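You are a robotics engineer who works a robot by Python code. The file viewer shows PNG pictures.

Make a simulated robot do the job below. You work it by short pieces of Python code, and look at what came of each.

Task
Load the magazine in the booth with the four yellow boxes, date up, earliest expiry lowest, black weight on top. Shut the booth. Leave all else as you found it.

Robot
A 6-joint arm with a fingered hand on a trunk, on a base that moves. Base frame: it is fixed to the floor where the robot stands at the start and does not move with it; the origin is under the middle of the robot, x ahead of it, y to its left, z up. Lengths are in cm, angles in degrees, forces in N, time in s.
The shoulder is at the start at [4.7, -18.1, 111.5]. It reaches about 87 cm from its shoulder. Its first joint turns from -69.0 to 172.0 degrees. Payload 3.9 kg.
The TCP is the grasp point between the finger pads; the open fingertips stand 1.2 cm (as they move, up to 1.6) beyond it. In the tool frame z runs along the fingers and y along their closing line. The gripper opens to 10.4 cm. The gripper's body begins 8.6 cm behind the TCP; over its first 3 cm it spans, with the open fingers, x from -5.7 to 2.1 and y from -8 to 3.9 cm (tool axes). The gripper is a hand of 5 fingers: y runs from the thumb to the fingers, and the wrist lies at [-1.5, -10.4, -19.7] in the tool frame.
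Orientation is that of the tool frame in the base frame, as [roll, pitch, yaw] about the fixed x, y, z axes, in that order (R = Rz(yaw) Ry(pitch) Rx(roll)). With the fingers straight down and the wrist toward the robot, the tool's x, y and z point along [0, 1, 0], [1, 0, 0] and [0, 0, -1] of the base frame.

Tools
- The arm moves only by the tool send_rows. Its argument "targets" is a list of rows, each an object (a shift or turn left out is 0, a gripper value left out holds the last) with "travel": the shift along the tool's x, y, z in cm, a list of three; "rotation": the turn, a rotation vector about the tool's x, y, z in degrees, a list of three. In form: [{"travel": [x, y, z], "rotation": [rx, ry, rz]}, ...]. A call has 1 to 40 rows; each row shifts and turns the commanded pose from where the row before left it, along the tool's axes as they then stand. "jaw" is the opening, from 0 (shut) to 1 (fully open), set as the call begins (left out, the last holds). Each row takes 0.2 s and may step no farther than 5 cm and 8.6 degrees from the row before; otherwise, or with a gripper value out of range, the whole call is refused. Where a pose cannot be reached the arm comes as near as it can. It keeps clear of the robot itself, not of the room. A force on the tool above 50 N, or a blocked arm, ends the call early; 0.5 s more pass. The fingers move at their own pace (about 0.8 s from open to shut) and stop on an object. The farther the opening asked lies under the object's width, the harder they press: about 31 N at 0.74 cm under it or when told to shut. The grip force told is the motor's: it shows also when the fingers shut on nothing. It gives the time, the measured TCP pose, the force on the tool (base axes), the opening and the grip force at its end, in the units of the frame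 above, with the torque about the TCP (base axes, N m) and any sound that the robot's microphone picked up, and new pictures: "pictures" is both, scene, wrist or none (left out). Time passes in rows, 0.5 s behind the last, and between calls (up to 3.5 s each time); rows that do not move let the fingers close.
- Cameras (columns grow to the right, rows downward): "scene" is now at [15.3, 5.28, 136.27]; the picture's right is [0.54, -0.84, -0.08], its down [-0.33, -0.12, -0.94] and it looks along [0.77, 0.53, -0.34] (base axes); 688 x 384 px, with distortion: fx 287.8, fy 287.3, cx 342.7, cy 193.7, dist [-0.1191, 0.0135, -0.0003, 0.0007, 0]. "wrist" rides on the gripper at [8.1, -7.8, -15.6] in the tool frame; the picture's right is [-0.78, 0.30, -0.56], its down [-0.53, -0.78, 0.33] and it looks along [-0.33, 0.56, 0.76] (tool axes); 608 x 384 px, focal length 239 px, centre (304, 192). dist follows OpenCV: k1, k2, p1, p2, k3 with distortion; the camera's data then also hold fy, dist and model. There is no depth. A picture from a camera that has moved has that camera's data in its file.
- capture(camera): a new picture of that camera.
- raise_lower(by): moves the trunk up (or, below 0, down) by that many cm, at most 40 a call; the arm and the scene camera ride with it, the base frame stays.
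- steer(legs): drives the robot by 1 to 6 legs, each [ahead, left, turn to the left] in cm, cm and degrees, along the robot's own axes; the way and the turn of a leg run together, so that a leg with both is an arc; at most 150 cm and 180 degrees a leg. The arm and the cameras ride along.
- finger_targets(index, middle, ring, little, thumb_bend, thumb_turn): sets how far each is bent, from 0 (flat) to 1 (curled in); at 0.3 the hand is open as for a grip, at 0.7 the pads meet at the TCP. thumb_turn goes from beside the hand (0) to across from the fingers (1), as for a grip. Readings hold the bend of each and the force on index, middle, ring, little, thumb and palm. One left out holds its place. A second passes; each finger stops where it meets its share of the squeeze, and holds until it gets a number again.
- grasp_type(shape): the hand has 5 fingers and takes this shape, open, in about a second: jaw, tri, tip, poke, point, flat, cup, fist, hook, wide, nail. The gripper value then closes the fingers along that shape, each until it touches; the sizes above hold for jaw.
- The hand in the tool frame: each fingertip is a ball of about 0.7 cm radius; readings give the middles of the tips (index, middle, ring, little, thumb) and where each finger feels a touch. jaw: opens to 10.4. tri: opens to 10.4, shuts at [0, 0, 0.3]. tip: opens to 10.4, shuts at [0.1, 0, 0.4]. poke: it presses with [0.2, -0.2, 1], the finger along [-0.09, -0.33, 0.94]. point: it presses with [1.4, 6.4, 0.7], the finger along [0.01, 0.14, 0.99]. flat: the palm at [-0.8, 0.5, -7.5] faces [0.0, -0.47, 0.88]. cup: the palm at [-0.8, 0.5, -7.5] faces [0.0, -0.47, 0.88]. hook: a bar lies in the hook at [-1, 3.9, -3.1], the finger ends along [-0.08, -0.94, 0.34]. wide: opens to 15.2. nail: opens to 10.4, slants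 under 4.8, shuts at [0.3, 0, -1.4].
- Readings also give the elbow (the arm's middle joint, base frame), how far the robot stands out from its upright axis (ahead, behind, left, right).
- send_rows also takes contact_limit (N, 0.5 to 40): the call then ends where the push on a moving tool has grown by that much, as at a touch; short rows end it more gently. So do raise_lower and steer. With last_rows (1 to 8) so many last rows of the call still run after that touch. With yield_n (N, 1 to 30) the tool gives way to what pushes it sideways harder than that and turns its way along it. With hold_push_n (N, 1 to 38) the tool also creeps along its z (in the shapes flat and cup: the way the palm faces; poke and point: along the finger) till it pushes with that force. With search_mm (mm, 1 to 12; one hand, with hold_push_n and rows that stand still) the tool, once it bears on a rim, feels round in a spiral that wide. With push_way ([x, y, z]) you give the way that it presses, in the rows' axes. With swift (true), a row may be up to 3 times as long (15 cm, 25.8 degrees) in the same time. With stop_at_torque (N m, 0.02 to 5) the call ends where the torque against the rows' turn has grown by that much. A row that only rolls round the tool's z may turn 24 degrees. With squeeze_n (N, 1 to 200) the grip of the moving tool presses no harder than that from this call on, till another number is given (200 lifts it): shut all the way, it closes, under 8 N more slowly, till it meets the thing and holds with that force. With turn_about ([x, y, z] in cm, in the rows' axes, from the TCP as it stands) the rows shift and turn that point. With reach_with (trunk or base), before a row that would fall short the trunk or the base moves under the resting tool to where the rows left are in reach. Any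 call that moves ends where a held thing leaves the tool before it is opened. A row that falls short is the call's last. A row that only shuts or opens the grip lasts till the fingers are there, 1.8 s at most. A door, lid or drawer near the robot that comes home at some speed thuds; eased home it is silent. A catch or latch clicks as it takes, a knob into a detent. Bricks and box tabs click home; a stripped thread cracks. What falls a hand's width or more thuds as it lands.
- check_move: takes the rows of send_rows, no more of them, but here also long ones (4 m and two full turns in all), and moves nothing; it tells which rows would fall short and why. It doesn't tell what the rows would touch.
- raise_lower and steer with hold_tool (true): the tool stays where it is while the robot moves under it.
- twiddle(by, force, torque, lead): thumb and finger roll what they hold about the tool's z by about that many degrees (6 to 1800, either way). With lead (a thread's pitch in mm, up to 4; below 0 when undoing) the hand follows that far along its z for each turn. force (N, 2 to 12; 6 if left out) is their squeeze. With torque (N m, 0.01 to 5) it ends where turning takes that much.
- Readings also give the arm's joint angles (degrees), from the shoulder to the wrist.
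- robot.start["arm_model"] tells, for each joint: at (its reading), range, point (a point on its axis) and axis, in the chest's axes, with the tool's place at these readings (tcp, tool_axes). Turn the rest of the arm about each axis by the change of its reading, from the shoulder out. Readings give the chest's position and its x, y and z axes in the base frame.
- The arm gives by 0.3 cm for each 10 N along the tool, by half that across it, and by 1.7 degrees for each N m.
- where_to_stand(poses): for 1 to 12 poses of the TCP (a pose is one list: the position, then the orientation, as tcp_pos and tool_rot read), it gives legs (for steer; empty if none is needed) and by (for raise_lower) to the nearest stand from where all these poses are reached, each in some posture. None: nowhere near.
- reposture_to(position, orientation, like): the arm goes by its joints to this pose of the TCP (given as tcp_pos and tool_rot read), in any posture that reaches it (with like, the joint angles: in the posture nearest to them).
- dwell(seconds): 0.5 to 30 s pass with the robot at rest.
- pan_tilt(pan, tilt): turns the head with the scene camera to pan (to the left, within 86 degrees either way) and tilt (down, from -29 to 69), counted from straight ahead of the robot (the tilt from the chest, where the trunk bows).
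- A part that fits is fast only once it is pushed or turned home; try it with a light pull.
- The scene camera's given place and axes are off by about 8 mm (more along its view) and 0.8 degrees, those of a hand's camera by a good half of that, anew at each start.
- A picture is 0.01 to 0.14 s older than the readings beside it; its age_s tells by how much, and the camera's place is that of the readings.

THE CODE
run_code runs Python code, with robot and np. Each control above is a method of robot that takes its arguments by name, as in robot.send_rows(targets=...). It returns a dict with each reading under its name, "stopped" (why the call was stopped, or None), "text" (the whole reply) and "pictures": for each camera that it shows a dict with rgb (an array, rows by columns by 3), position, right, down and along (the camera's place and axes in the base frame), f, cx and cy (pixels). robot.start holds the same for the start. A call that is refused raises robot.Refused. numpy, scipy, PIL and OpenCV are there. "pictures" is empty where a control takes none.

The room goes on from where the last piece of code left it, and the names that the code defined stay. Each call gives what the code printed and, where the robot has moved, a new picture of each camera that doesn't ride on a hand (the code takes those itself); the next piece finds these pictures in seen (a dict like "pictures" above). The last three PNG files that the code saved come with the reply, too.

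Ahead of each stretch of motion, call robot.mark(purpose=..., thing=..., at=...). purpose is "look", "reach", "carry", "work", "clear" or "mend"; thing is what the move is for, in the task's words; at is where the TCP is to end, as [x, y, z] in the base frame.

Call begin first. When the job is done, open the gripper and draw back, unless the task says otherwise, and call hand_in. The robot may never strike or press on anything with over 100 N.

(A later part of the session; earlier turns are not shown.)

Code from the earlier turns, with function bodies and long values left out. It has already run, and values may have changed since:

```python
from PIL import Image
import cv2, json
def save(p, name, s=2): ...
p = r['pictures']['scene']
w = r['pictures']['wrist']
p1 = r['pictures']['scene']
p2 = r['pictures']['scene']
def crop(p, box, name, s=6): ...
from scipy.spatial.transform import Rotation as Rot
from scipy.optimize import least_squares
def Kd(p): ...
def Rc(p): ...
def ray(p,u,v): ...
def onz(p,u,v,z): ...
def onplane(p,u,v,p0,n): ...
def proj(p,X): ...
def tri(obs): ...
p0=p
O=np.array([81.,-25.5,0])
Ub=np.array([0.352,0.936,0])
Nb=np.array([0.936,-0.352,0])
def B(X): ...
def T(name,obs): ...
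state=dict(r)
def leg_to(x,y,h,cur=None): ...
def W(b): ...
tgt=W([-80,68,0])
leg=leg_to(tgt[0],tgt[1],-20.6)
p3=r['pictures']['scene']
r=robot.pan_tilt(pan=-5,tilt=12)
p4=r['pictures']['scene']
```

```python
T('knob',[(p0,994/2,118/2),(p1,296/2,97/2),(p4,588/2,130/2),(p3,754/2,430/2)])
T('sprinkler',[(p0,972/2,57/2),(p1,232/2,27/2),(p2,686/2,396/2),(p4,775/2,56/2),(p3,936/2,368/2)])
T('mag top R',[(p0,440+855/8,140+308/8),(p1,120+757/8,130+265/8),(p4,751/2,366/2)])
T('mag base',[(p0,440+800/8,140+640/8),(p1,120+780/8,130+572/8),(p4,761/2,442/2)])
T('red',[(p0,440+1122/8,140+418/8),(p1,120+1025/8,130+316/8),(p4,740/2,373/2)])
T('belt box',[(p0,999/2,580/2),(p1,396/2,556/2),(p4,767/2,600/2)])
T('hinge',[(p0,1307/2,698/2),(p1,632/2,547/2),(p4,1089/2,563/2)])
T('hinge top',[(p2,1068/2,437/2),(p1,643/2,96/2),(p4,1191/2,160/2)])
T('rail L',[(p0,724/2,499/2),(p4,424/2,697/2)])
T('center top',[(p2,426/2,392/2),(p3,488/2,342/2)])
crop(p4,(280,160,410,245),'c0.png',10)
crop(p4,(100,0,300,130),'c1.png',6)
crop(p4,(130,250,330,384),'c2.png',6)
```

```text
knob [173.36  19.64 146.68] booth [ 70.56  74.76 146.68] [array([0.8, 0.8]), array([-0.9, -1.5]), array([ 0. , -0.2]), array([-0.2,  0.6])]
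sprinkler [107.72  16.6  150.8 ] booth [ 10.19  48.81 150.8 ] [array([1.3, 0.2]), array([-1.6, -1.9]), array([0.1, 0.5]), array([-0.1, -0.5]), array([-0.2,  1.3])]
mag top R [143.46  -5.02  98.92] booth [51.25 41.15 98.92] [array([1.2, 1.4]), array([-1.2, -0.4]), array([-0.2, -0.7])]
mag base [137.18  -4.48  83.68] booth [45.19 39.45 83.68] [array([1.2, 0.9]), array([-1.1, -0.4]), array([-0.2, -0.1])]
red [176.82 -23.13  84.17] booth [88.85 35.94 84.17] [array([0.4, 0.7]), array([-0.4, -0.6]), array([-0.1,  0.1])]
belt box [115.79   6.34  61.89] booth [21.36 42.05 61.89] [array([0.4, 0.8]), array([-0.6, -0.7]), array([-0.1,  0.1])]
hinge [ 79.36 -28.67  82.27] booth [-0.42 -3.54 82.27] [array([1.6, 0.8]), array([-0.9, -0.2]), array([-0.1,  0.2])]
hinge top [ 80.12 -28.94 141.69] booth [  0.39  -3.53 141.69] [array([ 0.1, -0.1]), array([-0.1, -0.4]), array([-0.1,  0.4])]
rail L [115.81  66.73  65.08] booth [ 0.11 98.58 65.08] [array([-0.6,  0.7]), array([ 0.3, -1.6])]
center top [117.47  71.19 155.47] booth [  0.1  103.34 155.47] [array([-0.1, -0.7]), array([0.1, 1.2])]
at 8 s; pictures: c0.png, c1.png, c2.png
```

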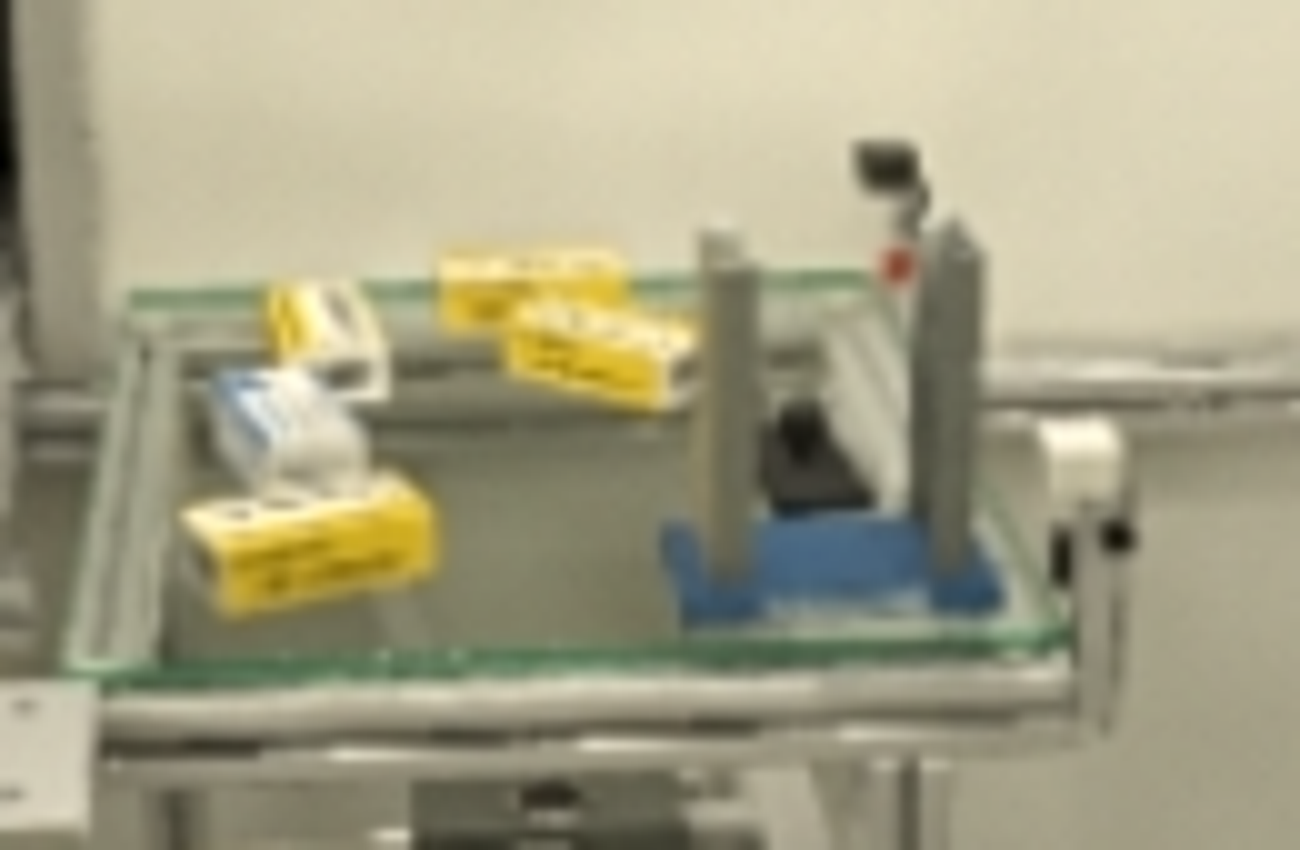

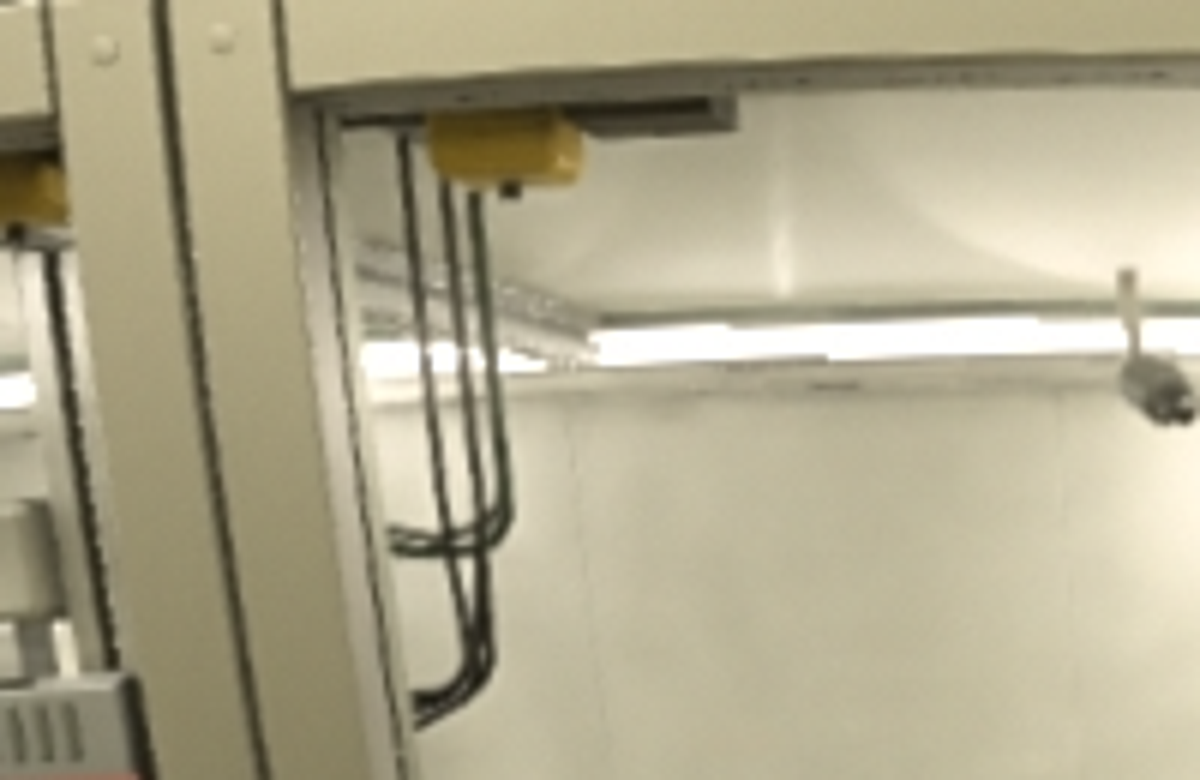

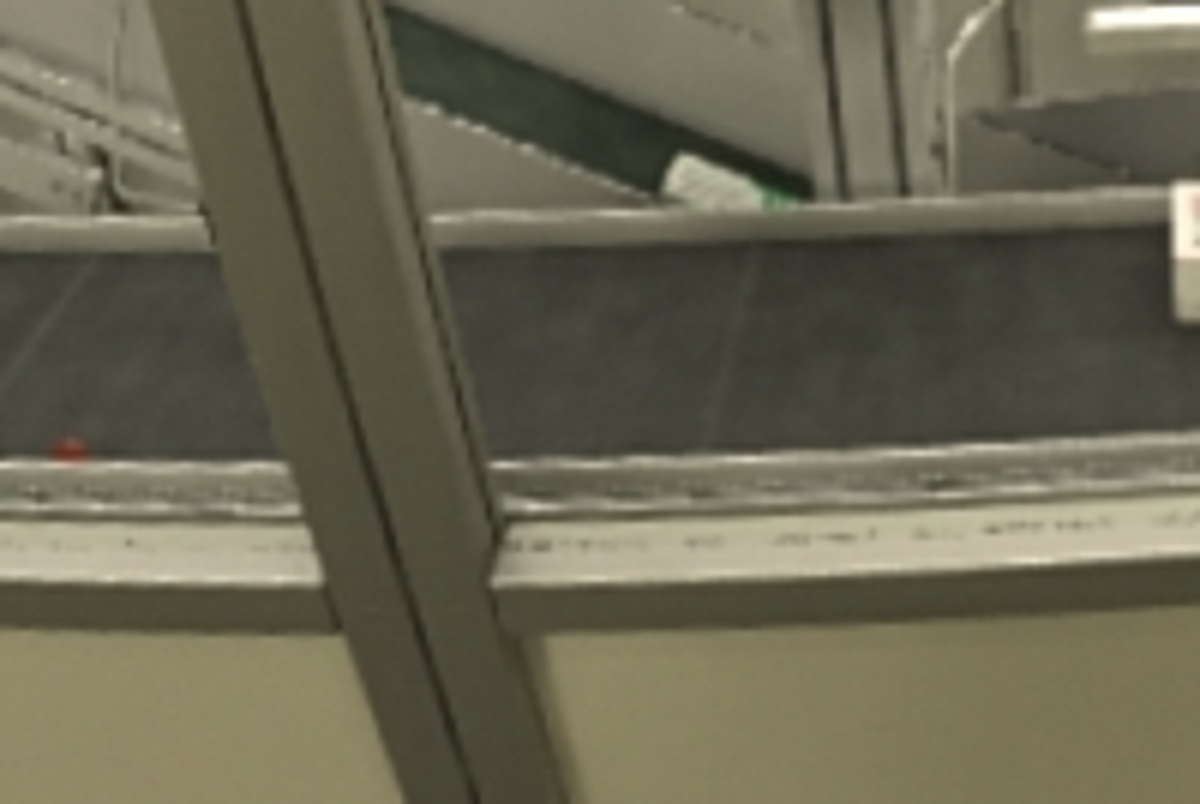

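```python
T('wall sheet',[(p1,890/2,365/2),(p4,1188/2,380/2)])
T('roof corner',[(p2,1122/2,279/2),(p4,1250/2,35/2)])
r=robot.capture(camera='wrist'); w1=r['pictures']['wrist']; save(w1,'w1.png')
robot.mark(purpose="look", thing="booth door", at=[71.9,11.9,81.1])
r=robot.pan_tilt(pan=15,tilt=35); state.update(r)
p5=r['pictures']['scene']; save(p5,'s5.png')
crop(p3,(90,185,240,245),'c0.png',8)
```

```text
wall sheet [ 93.49 -87.56  99.5 ] booth [ 33.54 -53.69  99.5 ] [array([ 0. , -0.3]), array([-0. ,  0.3])]
roof corner [ 78.06 -35.67 158.01] booth [  0.82 -10.55 158.01] [array([-0.,  0.]), array([ 0., -0.])]
at 10 s; pictures: scene, w1.png, s5.png, c0.png
```

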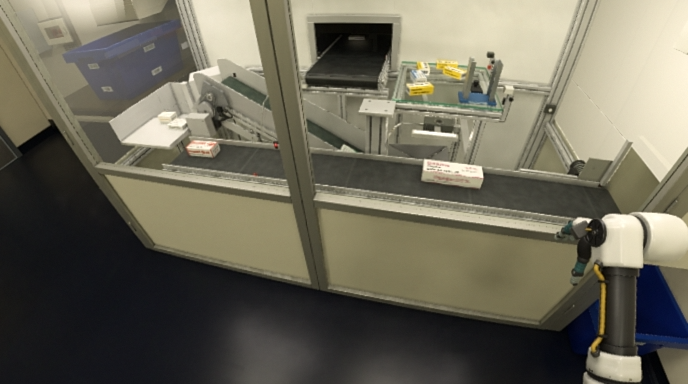

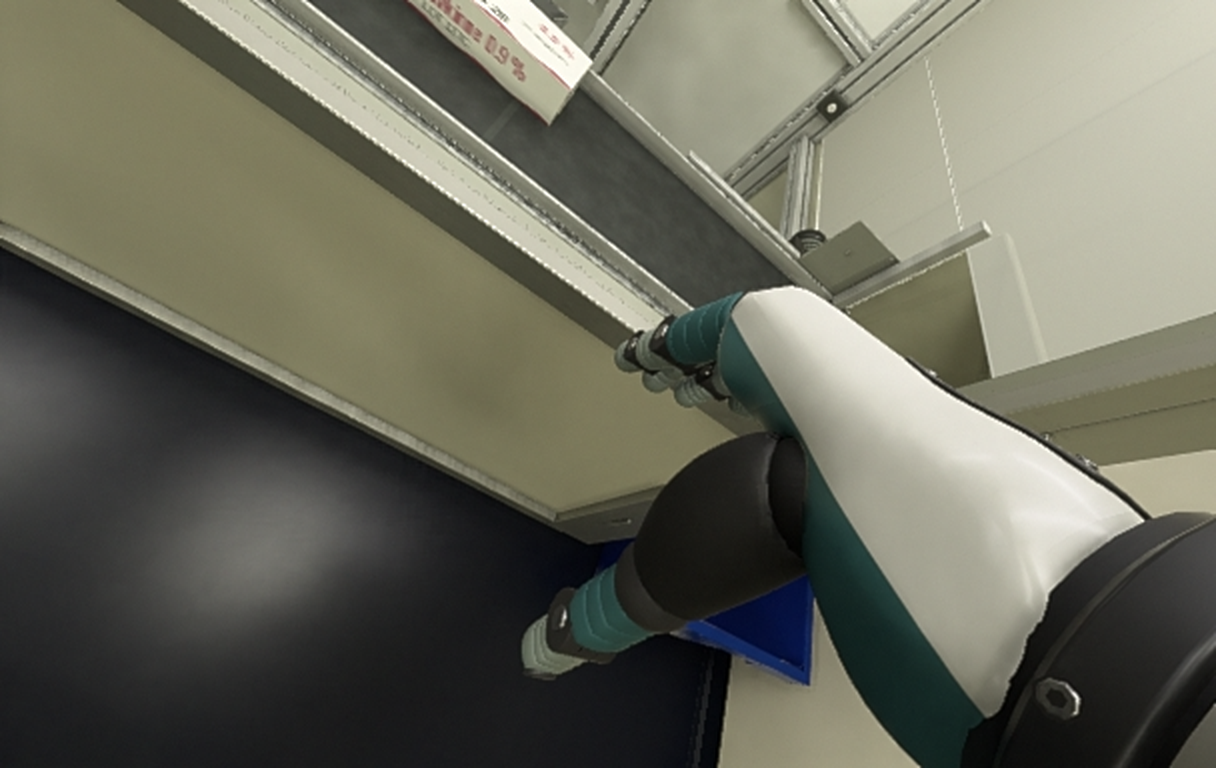

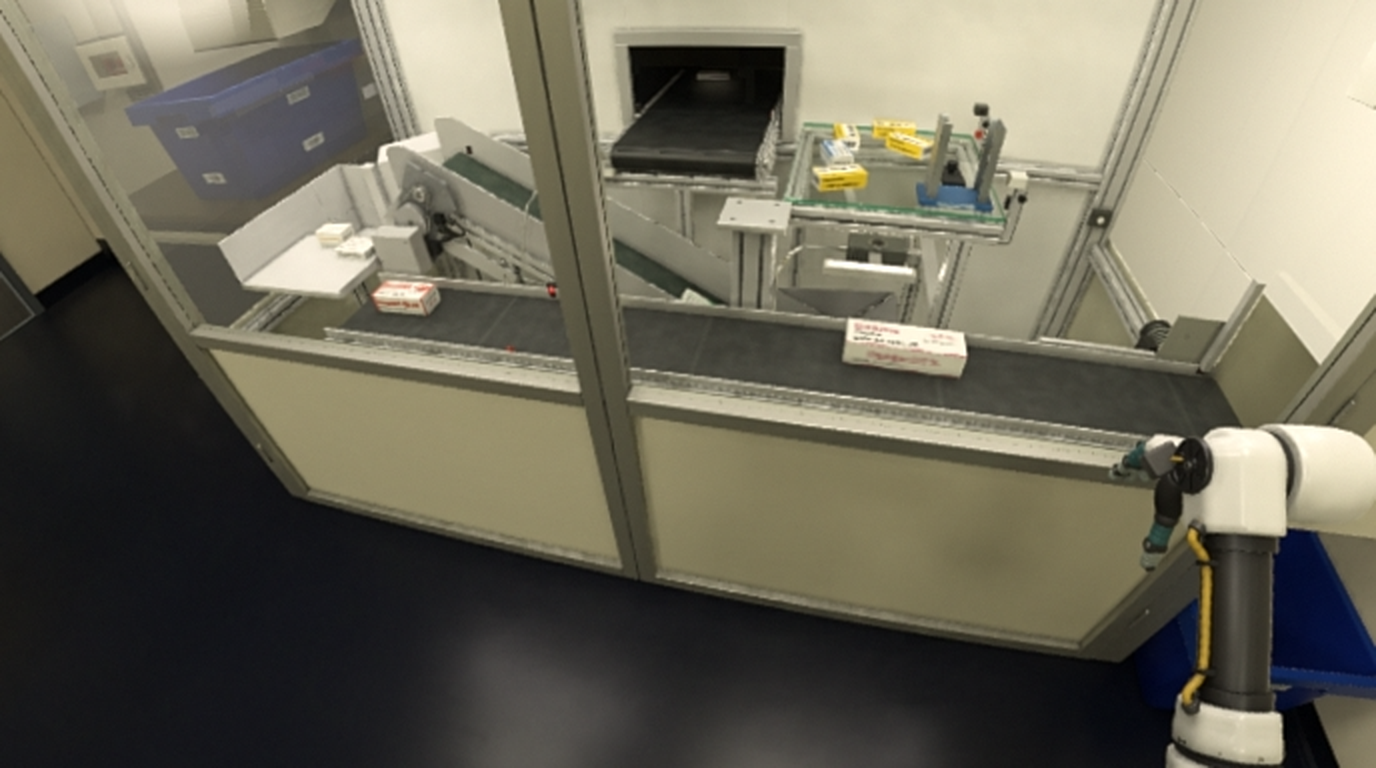

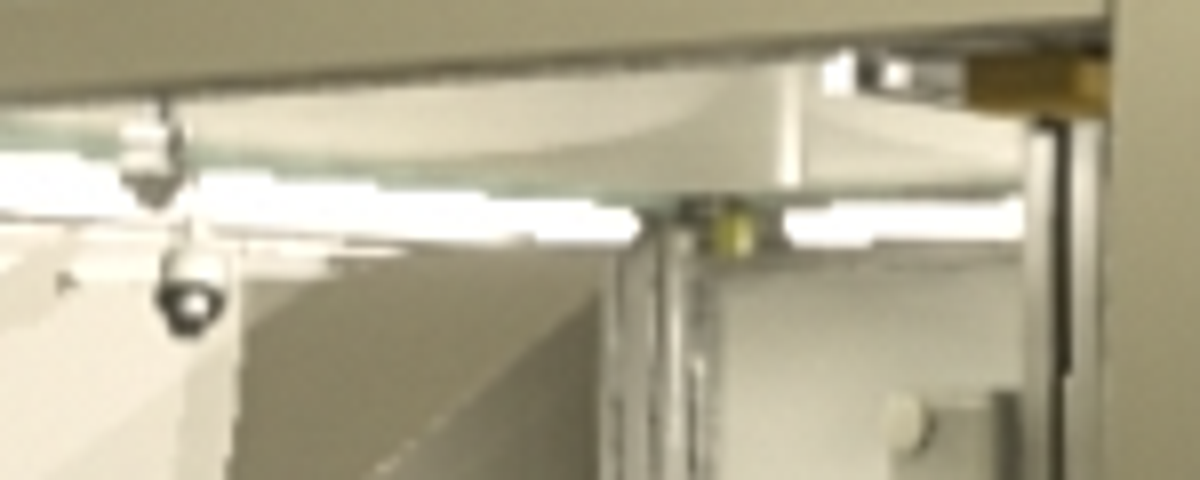

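```python
def avg(cam,n=6):
    ps=[robot.capture(camera=cam)['pictures'][cam] for i in range(n)]
    q=dict(ps[0]); q['rgb']=np.mean([np.asarray(a['rgb'],float) for a in ps],0); return q
w1=avg('wrist'); p5=avg('scene')
crop(w1,(60,0,360,190),'c0.png',5)
crop(p5,(260,150,380,300),'c1.png',8)
crop(w1,(440,120,608,260),'c2.png',8)
```

```text
at 10 s; pictures: c0.png, c1.png, c2.png
```

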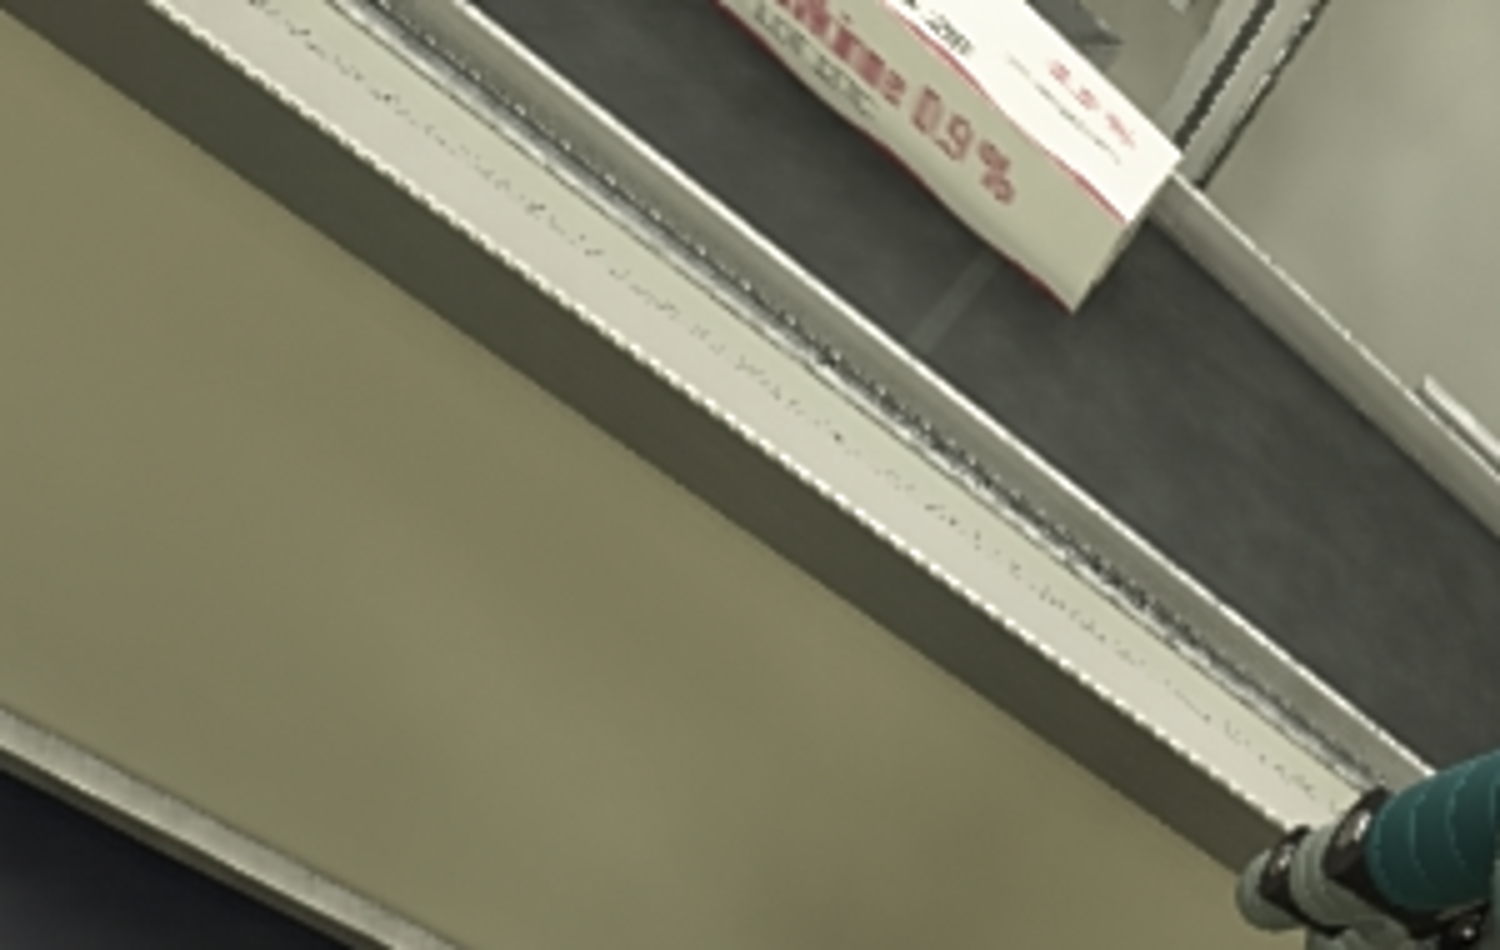

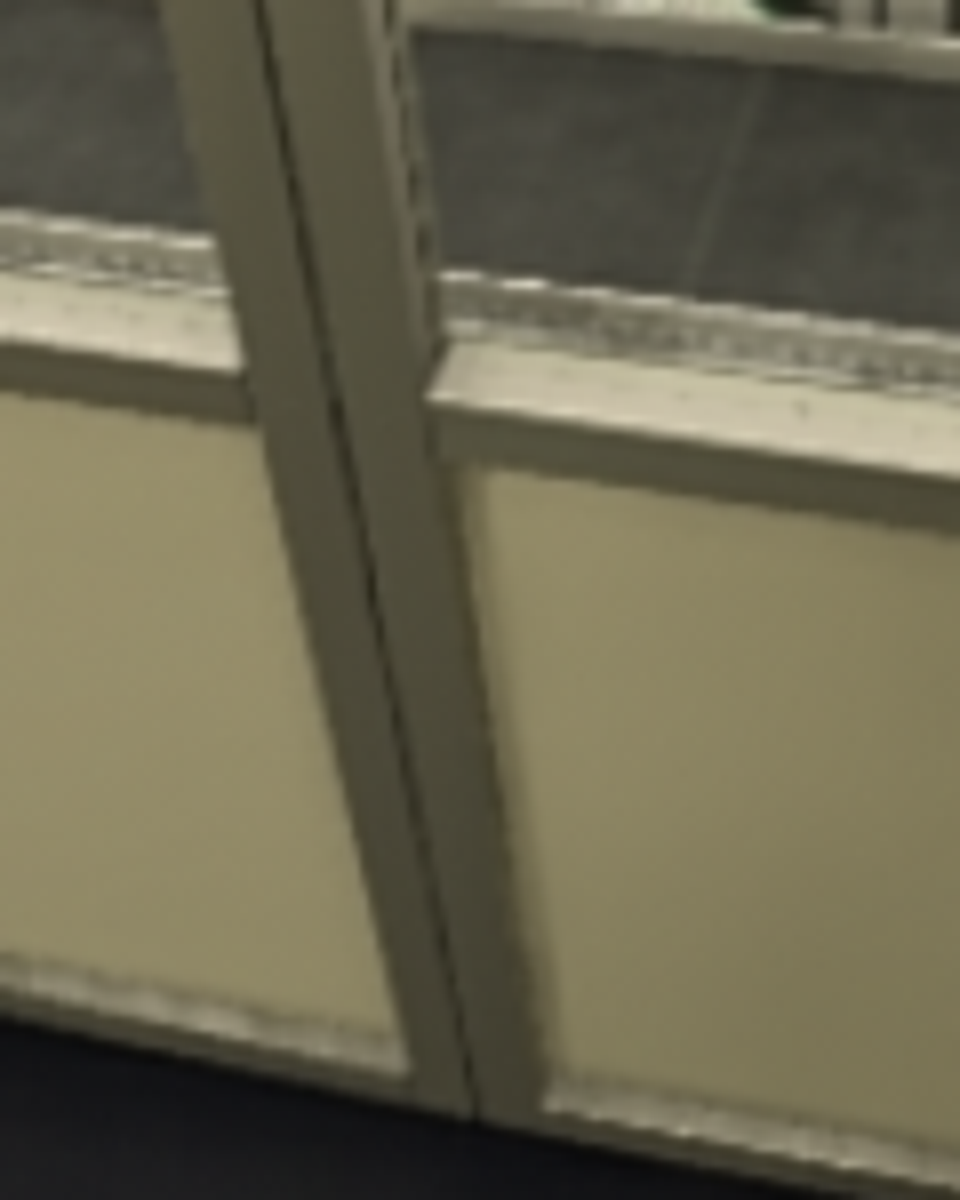

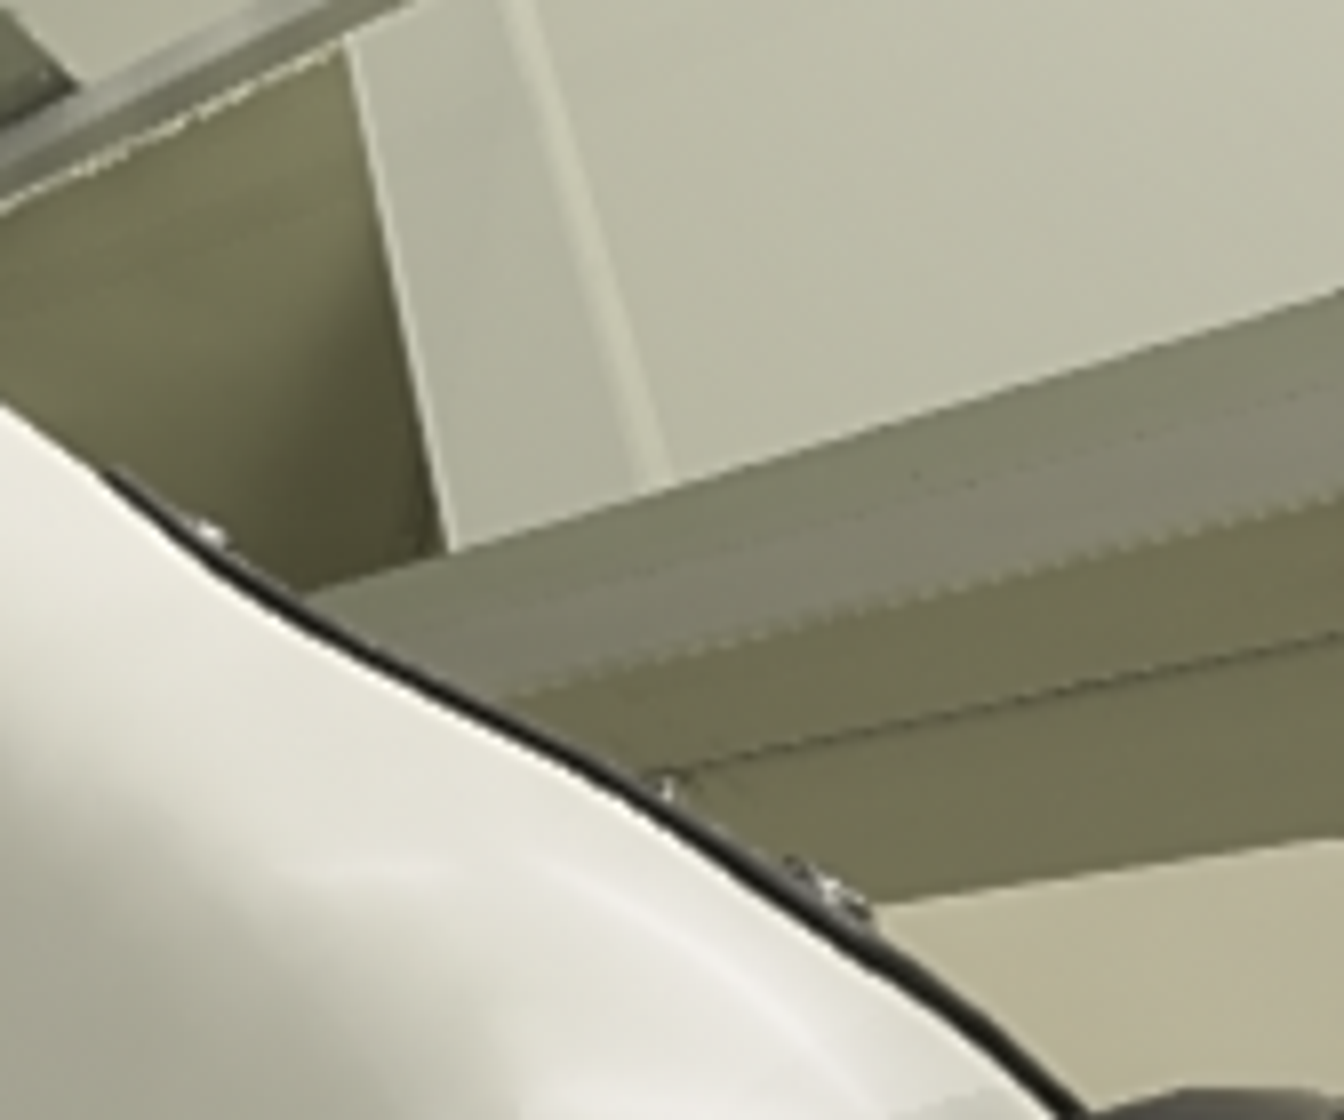

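```python
import pickle, itertools
CAL={'scene':np.zeros(6),'wrist':np.zeros(6)}
def kind(p): return 'scene' if 'dist' in p and p['f']>280 else 'wrist'
def cor(p,c=None):
    c=CAL[kind(p)] if c is None else c
    q=dict(p); R=Rc(p); U,_,Vt=np.linalg.svd(R); R=U@Vt
    q['position']=np.array(p['position'],float)+R@c[3:]
    R2=R@Rot.from_rotvec(np.radians(c[:3])).as_matrix()
    q['right'],q['down'],q['along']=R2.T
    return q
def undist(p,uv):
    K,d=Kd(p)
    x=cv2.undistortPointsIter(np.array(uv,float).reshape(-1,1,2),K,d,None,None,(cv2.TERM_CRITERIA_COUNT|cv2.TERM_CRITERIA_EPS,100,1e-9))[:,0]
    return np.c_[x,np.ones(len(x))]
sift=cv2.SIFT_create(contrastThreshold=0.02)
def feats(p):
    g=cv2.cvtColor(np.asarray(p['rgb']).astype(np.uint8),cv2.COLOR_RGB2GRAY)
    g=cv2.resize(g,None,fx=2,fy=2,interpolation=cv2.INTER_CUBIC)
    k,d=sift.detectAndCompute(g,None)
    return (np.array([a.pt for a in k])-0.25+0.5)/2-0.5,d
views=[p0,p1,p2,p3,p4,p5]
F=[feats(v) for v in views]
def epi(a,b,xa,xb):
    ra=xa@Rc(a).T; rb=xb@Rc(b).T
    ra/=np.linalg.norm(ra,axis=1)[:,None]; rb/=np.linalg.norm(rb,axis=1)[:,None]
    t=np.array(b['position'])-np.array(a['position']); t/=np.linalg.norm(t)
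    na=np.cross(t,ra); nb=np.cross(t,rb)
    return np.sum(na*rb,1)/np.sqrt(np.sum(na**2,1)+np.sum(nb**2,1))*288
pairs=[]
bf=cv2.BFMatcher()
for i,j in itertools.combinations(range(len(views)),2):
    m=[a for a,b in bf.knnMatch(F[i][1],F[j][1],k=2) if a.distance<0.7*b.distance]
    if not m: continue
    xa=undist(views[i],F[i][0][[a.queryIdx for a in m]]); xb=undist(views[j],F[j][0][[a.trainIdx for a in m]])
    e=epi(views[i],views[j],xa,xb); ok=abs(e)<6
    pairs.append((i,j,xa[ok],xb[ok])); print(i,j,len(m),ok.sum(),np.median(abs(e[ok])))
def res(c):
    vs=[cor(v,c) for v in views]
    return np.concatenate([epi(vs[i],vs[j],xa,xb)/0.3 for i,j,xa,xb in pairs]+[c[:3]/0.6,c[3:]/0.6])
s=least_squares(res,np.zeros(6),loss='soft_l1'); print(s.x, np.median(abs(s.fun))*0.3, np.sqrt(np.diag(np.linalg.inv(s.jac.T@s.jac))))
```

```text
0 1 152 123 0.7461252926641312
0 2 206 178 0.528474263839089
0 3 68 41 0.7303239229799591
0 4 54 27 0.3352622183117285
0 5 63 39 0.41739402228549866
1 2 75 65 0.589628239787084
1 3 31 13 0.8364057013434516
1 4 50 34 0.44556884416829556
1 5 26 17 0.30965481218292473
2 3 53 35 0.28206530777370054
2 4 42 23 0.5479019214016942
2 5 31 17 0.3230340624494103
3 4 184 162 0.5013392080734622
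3 5 108 89 0.7407051338737428
4 5 259 224 0.47278116180220064
[-0.01  0.04  0.23  0.12  0.33 -0.5 ] 0.1761346854963222 [0.03 0.02 0.01 0.02 0.05 0.06]
at 10 s; pictures: none, as the robot has not moved
```

```python
CAL['scene']=s.x.copy()
from PIL import ImageDraw
def gcrop(p,box,s=10,step=10,pts=None,lines=None):
    im=Image.fromarray(np.clip(np.asarray(p['rgb']),0,255).astype(np.uint8)).crop(box)
    im=im.resize((im.width*s,im.height*s),Image.BICUBIC); d=ImageDraw.Draw(im)
    def m(u,v): return ((u-box[0]+0.5)*s,(v-box[1]+0.5)*s)
    if step:
        for u in range((box[0]//step+1)*step,box[2],step):
            x=m(u,0)[0]; d.line([(x,0),(x,8)],fill=(255,0,0)); d.text((x+2,8),str(u),fill=(255,0,0))
            for v in range((box[1]//step+1)*step,box[3],step):
                y=m(u,v)[1]; d.point([(x,y),(x+1,y),(x,y+1),(x-1,y),(x,y-1)],fill=(255,0,0))
        for v in range((box[1]//step+1)*step,box[3],step):
            y=m(0,v)[1]; d.line([(0,y),(8,y)],fill=(255,0,0)); d.text((10,y-5),str(v),fill=(255,0,0))
    if pts is not None:
        for u,v in pts:
            x,y=m(u,v); d.ellipse([x-3,y-3,x+3,y+3],outline=(0,255,255))
    if lines is not None:
        for L in lines:
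            d.line([m(u,v) for u,v in L],fill=(0,255,255),width=1)
    return im
def mont(ims,name,cols=2):
    w=max(i.width for i in ims); h=max(i.height for i in ims); rows=(len(ims)+cols-1)//cols
    M=Image.new('RGB',(w*cols,h*rows))
    for k,i in enumerate(ims): M.paste(i,((k%cols)*w,(k//cols)*h))
    M.save(name)
mont([gcrop(p0,(340,225,390,275),12),gcrop(p1,(0,275,50,325),12),gcrop(p4,(185,320,235,370),12),gcrop(p5,(288,175,338,225),12)],'c0.png')
mont([gcrop(p1,(275,280,325,330),12),gcrop(w,(215,75,265,125),12),gcrop(p0,(340,315,390,365),12),gcrop(p5,(295,265,345,315),12)],'c1.png')
```

```text
at 10 s; pictures: c0.png, c1.png
```

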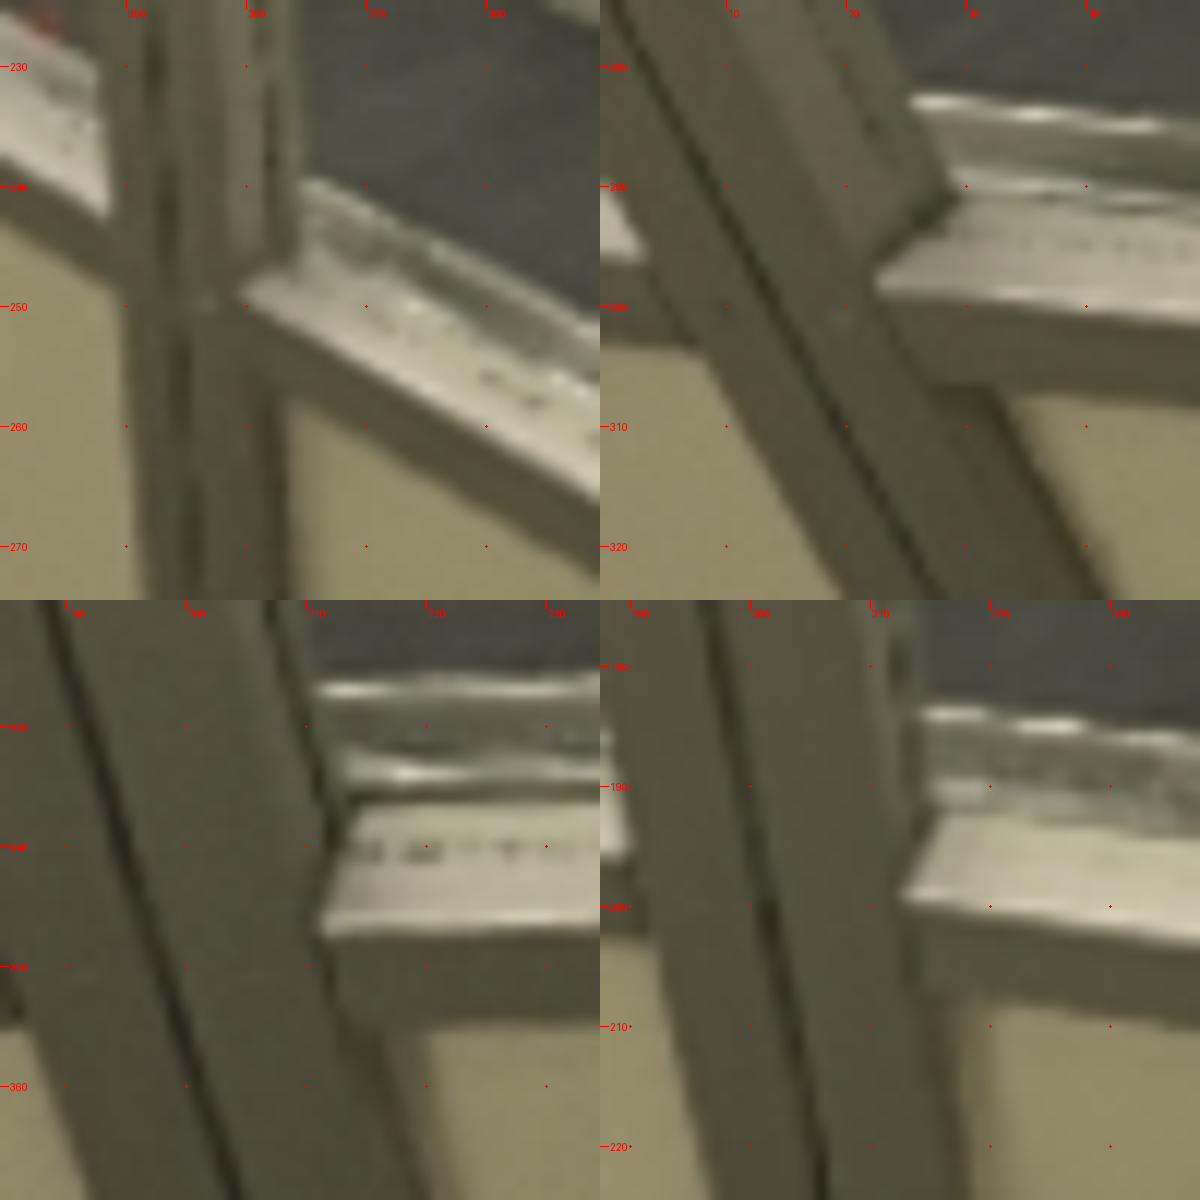

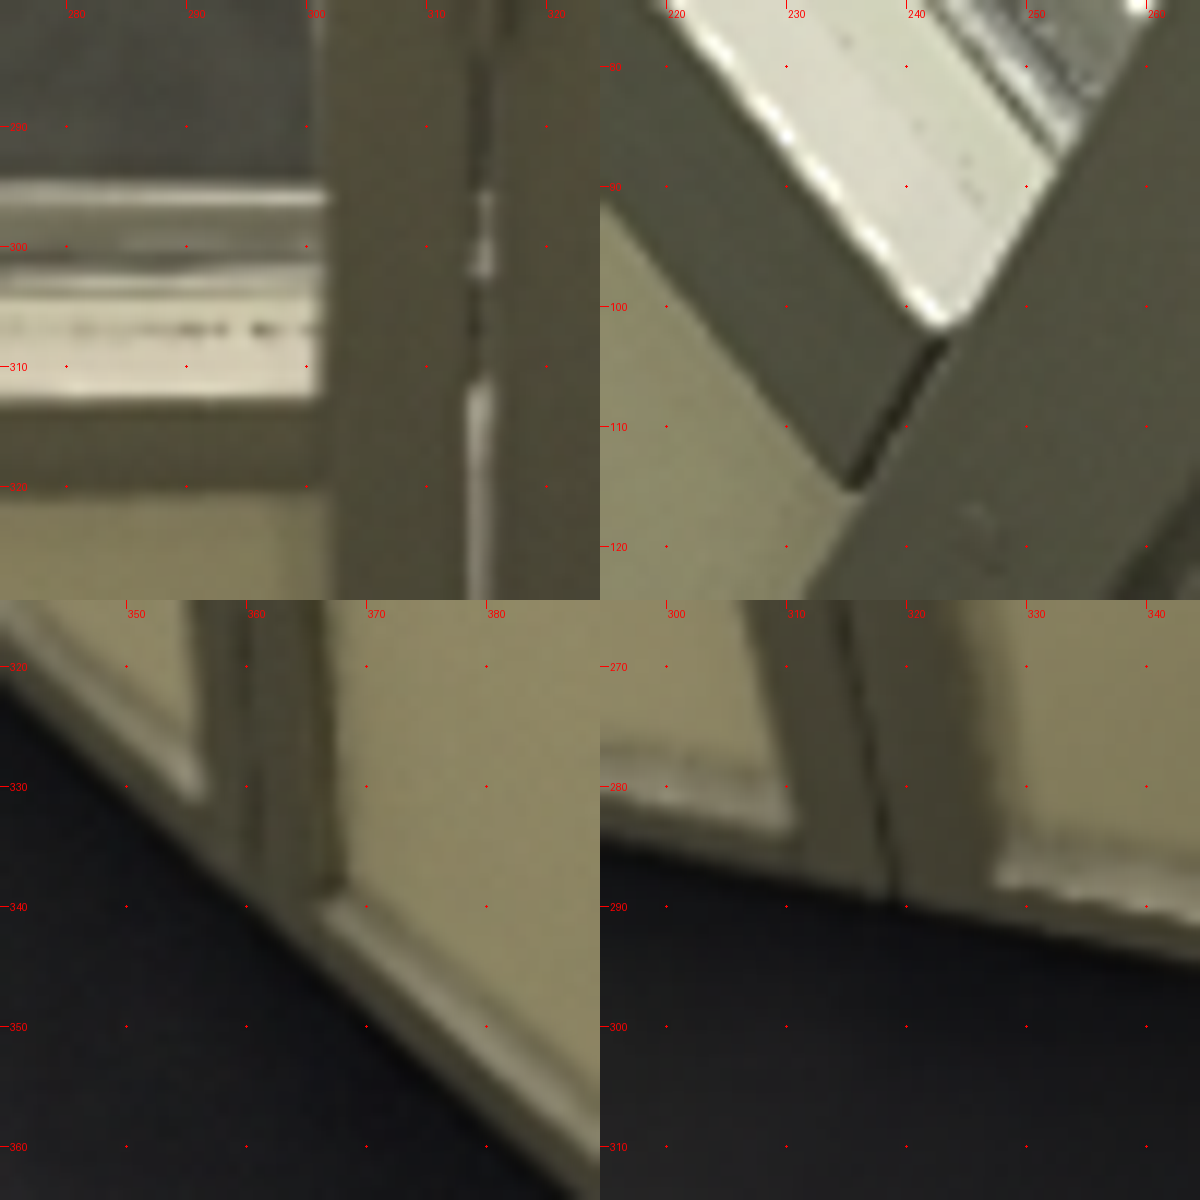

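```python
def T(name,obs):
    X,e=tri([(cor(p),u,v) for p,u,v in obs]); print(name,X,'booth',B(X),np.round(np.ravel(e),1)); return X
RL=T('rail L top',[(p0,359.2,249.2),(p1,22.2,298.5),(p4,211.0,347.5),(p5,312.4,199.3)])
RR=T('rail R top',[(p1,301.3,312.6),(w,243.3,102.2)])
T('rail R bot',[(p1,301.5,320.3),(w,235.8,115.6)])
T('door bot',[(p0,360.5,341.3),(p5,319.1,289.8)])
T('bot rail',[(p0,365.3,340.4),(p5,327.3,288.2)])
H1=T('hinge',[(p0,1307/2-.25,698/2-.25),(p1,632/2-.25,547/2-.25),(p4,1089/2-.25,563/2-.25),(w,634/2-.25,95/2-.25)])
H2=T('hinge top',[(p2,1068/2-.25,437/2-.25),(p1,643/2-.25,96/2-.25),(p4,1191/2-.25,160/2-.25)])
T('center top',[(p2,426/2,392/2),(p3,488/2,342/2)])
print('rail bottom',B(onplane(cor(p4),222,354.6,RL,Nb)),B(onplane(cor(p5),325,208.5,RL,Nb)))
print('pane',B(onz(cor(p4),218,340.4,RL[2])),'back',B(onz(cor(p4),218,336.2,RL[2])))
for u,v in [(60+530/5,297/5),(60+1000/5,610/5)]: print('wrist top edge',B(onz(w1,u-.5,v-.5,RL[2])))
for u,v in [(60+545/5,212/5),(60+940/5,512/5)]: print('wrist pane',B(onz(w1,u-.5,v-.5,RL[2])))
for u,v in [(60+500/5,365/5),(60+1000/5,705/5)]: print('wrist bottom',B(onplane(w1,u-.5,v-.5,RL,Nb)))
print('bottom rail panel', B(onz(cor(p5),333,285.3,6)),B(onz(cor(p5),333,289.3,6)))
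print('right wall',B(onz(w,440/2,767/2,0)),B(onz(w1,720/2,700/2,0)), 'crate',B(onz(w,367/2,497/2,30)))
AM=robot.start['arm_model']
AX=np.array(AM['axis'],float);PT=np.array(AM['point'],float);Q0=np.array(AM['at'],float);RG=np.array(AM['range'],float)
T0=np.eye(4);T0[:3,:3]=np.array(AM['tool_axes']).T;T0[:3,3]=AM['tcp']
U_,_,V_=np.linalg.svd(T0[:3,:3]);T0[:3,:3]=U_@V_
def fk(q,full=False):
    M=np.eye(4); pts=[]
    for i in range(7):
        pts.append((M@np.r_[PT[i],1])[:3])
        if i==2: continue
        R=Rot.from_rotvec(AX[i]/np.linalg.norm(AX[i])*np.radians(q[i]-Q0[i])).as_matrix()
        A=np.eye(4);A[:3,:3]=R;A[:3,3]=PT[i]-R@PT[i]; M=M@A
    return (M@T0,np.array(pts)) if full else M@T0
def chestT(s):
    M=np.eye(4);M[:3,:3]=np.array(s['chest axes']).T;M[:3,3]=s['chest position'];return M
def toolT(s):
    M=np.eye(4);M[:3,:3]=Rot.from_euler('xyz',s['tool_rot'],degrees=True).as_matrix();M[:3,3]=s['tcp_pos'];return M
print(chestT(state)@fk(state['joint angles']),toolT(state))
print('joint pts in tool',(np.linalg.inv(T0)@np.c_[PT,np.ones(7)].T).T[:,:3], AX@T0[:3,:3])
```

```text
rail L top [115.27  67.4   65.24] booth [-0.63 99.02 65.24] [ 0.1 -0.1 -0.1  0.2 -0.2 -0.4  0.2  0.3]
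rail R top [ 79.86 -24.48  67.08] booth [-1.42  0.55 67.08] [-0.  -0.2 -0.3  0.3]
rail R bot [ 79.93 -24.53  63.49] booth [-1.34  0.53 63.49] [ 0.   0.1  0.1 -0.1]
door bot [116.42  71.58   1.88] booth [ -1.02 103.33   1.88] [ 0.2 -0.2 -0.1  0.3]
bot rail [114.33  67.18   6.7 ] booth [-1.42 98.48  6.7 ] [-0.1  0.1  0.  -0.1]
hinge [ 78.72 -28.49  82.16] booth [-1.09 -3.6  82.16] [-0.5 -0.4 -0.7  0.2  0.4 -0.4  0.4  2.3]
hinge top [ 79.41 -28.92 141.39] booth [ -0.28  -3.76 141.39] [-0.2 -1.2 -0.   0.8  0.   0.3]
center top [117.41  71.15 155.28] booth [  0.06 103.29 155.28] [-0.1 -0.7  0.1  1.1]
rail bottom [-0.63 96.23 61.96] [-0.63 94.92 61.81]
pane [ 1.95 97.53 65.24] back [ 3.64 98.   65.24]
wrist top edge [-0.78 54.64 65.24]
wrist top edge [ 0.42 38.87 65.24]
wrist pane [ 2.36 56.15 65.24]
wrist pane [ 2.41 42.25 65.24]
wrist bottom [-0.63 55.3  61.7 ]
wrist bottom [-0.63 36.98 62.38]
bottom rail panel [ 1.02 96.37  6.  ] [-1.05 95.8   6.  ]
right wall [-27.01 -52.98   0.  ] [-17.5 -58.    0. ] crate [-14.13 -11.2   30.  ]
[[ 0.36  0.93 -0.   71.91]
 [ 0.93 -0.36 -0.   12.37]
 [-0.   -0.   -1.   81.45]
 [ 0.    0.    0.    1.  ]] [[ 0.36  0.93 -0.   71.97]
 [ 0.93 -0.36  0.   12.01]
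 [ 0.   -0.   -1.   81.17]
 [ 0.    0.    0.    1.  ]]
joint pts in tool [[ 23.61 -53.44 -30.12]
 [ 16.64 -53.44 -30.1 ]
 [ 12.82 -49.32 -21.92]
 [  3.91 -37.05  -4.16]
 [  3.37 -27.5   -7.56]
 [ -1.49 -10.44 -19.73]
 [ -1.49  -7.13 -15.33]] [[-1.    0.    0.  ]
 [ 0.   -0.89  0.45]
 [ 0.    0.    0.  ]
 [-0.92 -0.17 -0.34]
 [ 0.06  0.81 -0.58]
 [-1.    0.05 -0.04]
 [ 0.    0.6   0.8 ]]
at 10 s; pictures: none, as the robot has not moved
```

```python
def c0(x,y): return (440+x/8-.5,140+y/8-.5)
def c1(x,y): return (120+x/8-.5,130+y/8-.5)
def c4(x,y): return (280+x/10-.5,160+y/10-.5)
T('table FL',[(p0,*c0(125,478)),(p1,*c1(85,578)),(p4,*c4(65,668))])
T('table FR',[(p0,*c0(855,688)),(p1,*c1(825,600)),(p4,*c4(1068,625))])
T('table BL',[(p0,*c0(478,298)),(p1,*c1(440,315)),(p4,*c4(130,293))])
T('mag base FR',[(p0,*c0(800,640)),(p1,*c1(780,572)),(p4,*c4(1002,610))])
T('mag base FL',[(p0,*c0(550,578)),(p1,*c1(537,572)),(p4,*c4(683,625))])
T('mag top R',[(p0,*c0(855,305)),(p1,*c1(757,263)),(p4,*c4(955,222))])
for nm,xy,z in [('y1',(310,500),86),('blue',(270,410),86),('y2',(320,310),86),('y3',(530,265),86),('y4',(610,322),86),('weight',(815,470),85)]:
    print(nm,B(onz(cor(p4),*c4(*xy),z)))
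def rot_tool(yaw,pitch,roll=0):
    # yaw: heading of tool y (base deg); pitch: 0 = fingers down, 90 = fingers horizontal along heading
    R0=np.array([[0,1,0],[1,0,0],[0,0,-1.]]).T
    return Rot.from_euler('z',yaw,degrees=True).as_matrix()@Rot.from_euler('x',roll,degrees=True).as_matrix()@Rot.from_euler('y',-pitch,degrees=True).as_matrix()@R0
def pose6(X,R): return [float(a) for a in X]+[float(a) for a in Rot.from_matrix(R).as_euler('xyz',degrees=True)]
HB=-20.6
def wts(poses):
    r=robot.where_to_stand(poses=poses); return r['text']
for d in (50,65,85):
  for pit in (0,30):
    print(d,pit,wts([pose6(W([d,57,86]),rot_tool(HB,pit))]))
print('rail',wts([pose6(W([0,90,63.5]),rot_tool(HB,90))]))
```

```text
table FL [151.29  32.47  82.07] booth [45.38 79.   82.07] [-0.1 -0.1  0.2  0.1  0.  -0. ]
table FR [135.76  -6.95  82.29] booth [44.73 36.64 82.29] [-0.1 -0.8  0.3 -0.2  0.   0.9]
table BL [194.62  16.53  82.49] booth [91.56 79.33 82.49] [-0.8 -0.1  0.7 -0.3  0.1  0.2]
mag base FR [137.36  -4.52  83.37] booth [45.37 39.47 83.37] [ 0.4  0.2 -0.4  0.2 -0.1 -0.3]
mag base FL [142.86   7.88  82.73] booth [46.15 53.01 82.73] [-0.3 -0.2  0.3  0.1  0.  -0. ]
mag top R [143.44  -5.13  98.96] booth [51.27 41.04 98.96] [ 0.6  0.5 -0.6  0.1 -0.1 -0.4]
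y1 [53.21 68.75 86.  ]
blue [64.17 70.75 86.  ]
y2 [78.23 68.47 86.  ]
y3 [84.71 57.13 86.  ]
y4 [75.22 53.6  86.  ]
weight [57.2  45.72 85.  ]
50 0 legs: [[45.0, -15.0, 0.0], [0.0, 0.0, 60.0]]
by: -10.0
50 30 legs: [[45.0, 0.0, 0.0], [0.0, 0.0, 15.0]]
by: -20.0
65 0 legs: None
by: None
65 30 legs: [[45.0, -15.0, 0.0], [0.0, 0.0, 60.0]]
by: -20.0
85 0 legs: None
by: None
85 30 legs: None
by: None
rail legs: [[7.5, 22.5, 0.0], [0.0, 0.0, 30.0]]
by: -20.0
at 10 s; pictures: scene
```

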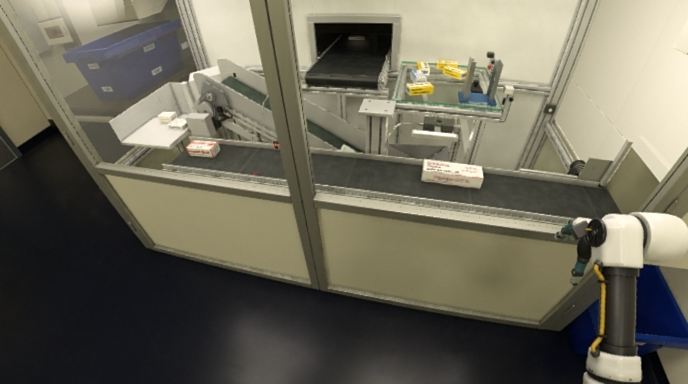

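```python
robot.mark(purpose="reach", thing="booth door", at=[float(v) for v in W([0,88,63.5])])
r=robot.raise_lower(by=-18); state.update(r); print(r['text'])
```

```text
time: 12.5
tcp_pos: [71.88, 12.21, 63.28]
tool_rot: [-179.8, -0.2, 69.1]
contact_force: [-0.2, -0.3, -0.2]
wrist_torque: [0.01, 0.02, 0.02]
width: 10.36
finger_force: 0.0
shape: jaw
bend: [0.3, 0.3, 0.3, 0.3, 0.3, 0.97]
finger forces: [0.0, 0.0, 0.0, 0.0, 0.0, 0.0]
fingertips: [[0.61, 5.78, 0.25], [-1.06, 5.92, 0.37], [-2.75, 5.91, -0.02], [-4.25, 5.7, -1.98], [-0.01, -5.94, 0.24]]
joint angles: [40.9, 36.1, 0.0, 119.3, 33.3, -93.1, 16.8]
elbow: [37.33, 22.66, 65.22]
trunk travel left (down, up): [-4.5, 41.2]
robot x, y, heading: [30.16, 66.05, -20.9]
stands out: [65.9, 29.3, 28.4, 45.2]
chest position: [37.83, 62.49, 91.74]
chest axes: [[0.846, -0.3218, -0.4252], [0.3568, 0.9342, 0.0029], [0.3962, -0.1542, 0.9051]]
head pan, tilt: [14.9, 35.0]
at 12 s; pictures: scene
```

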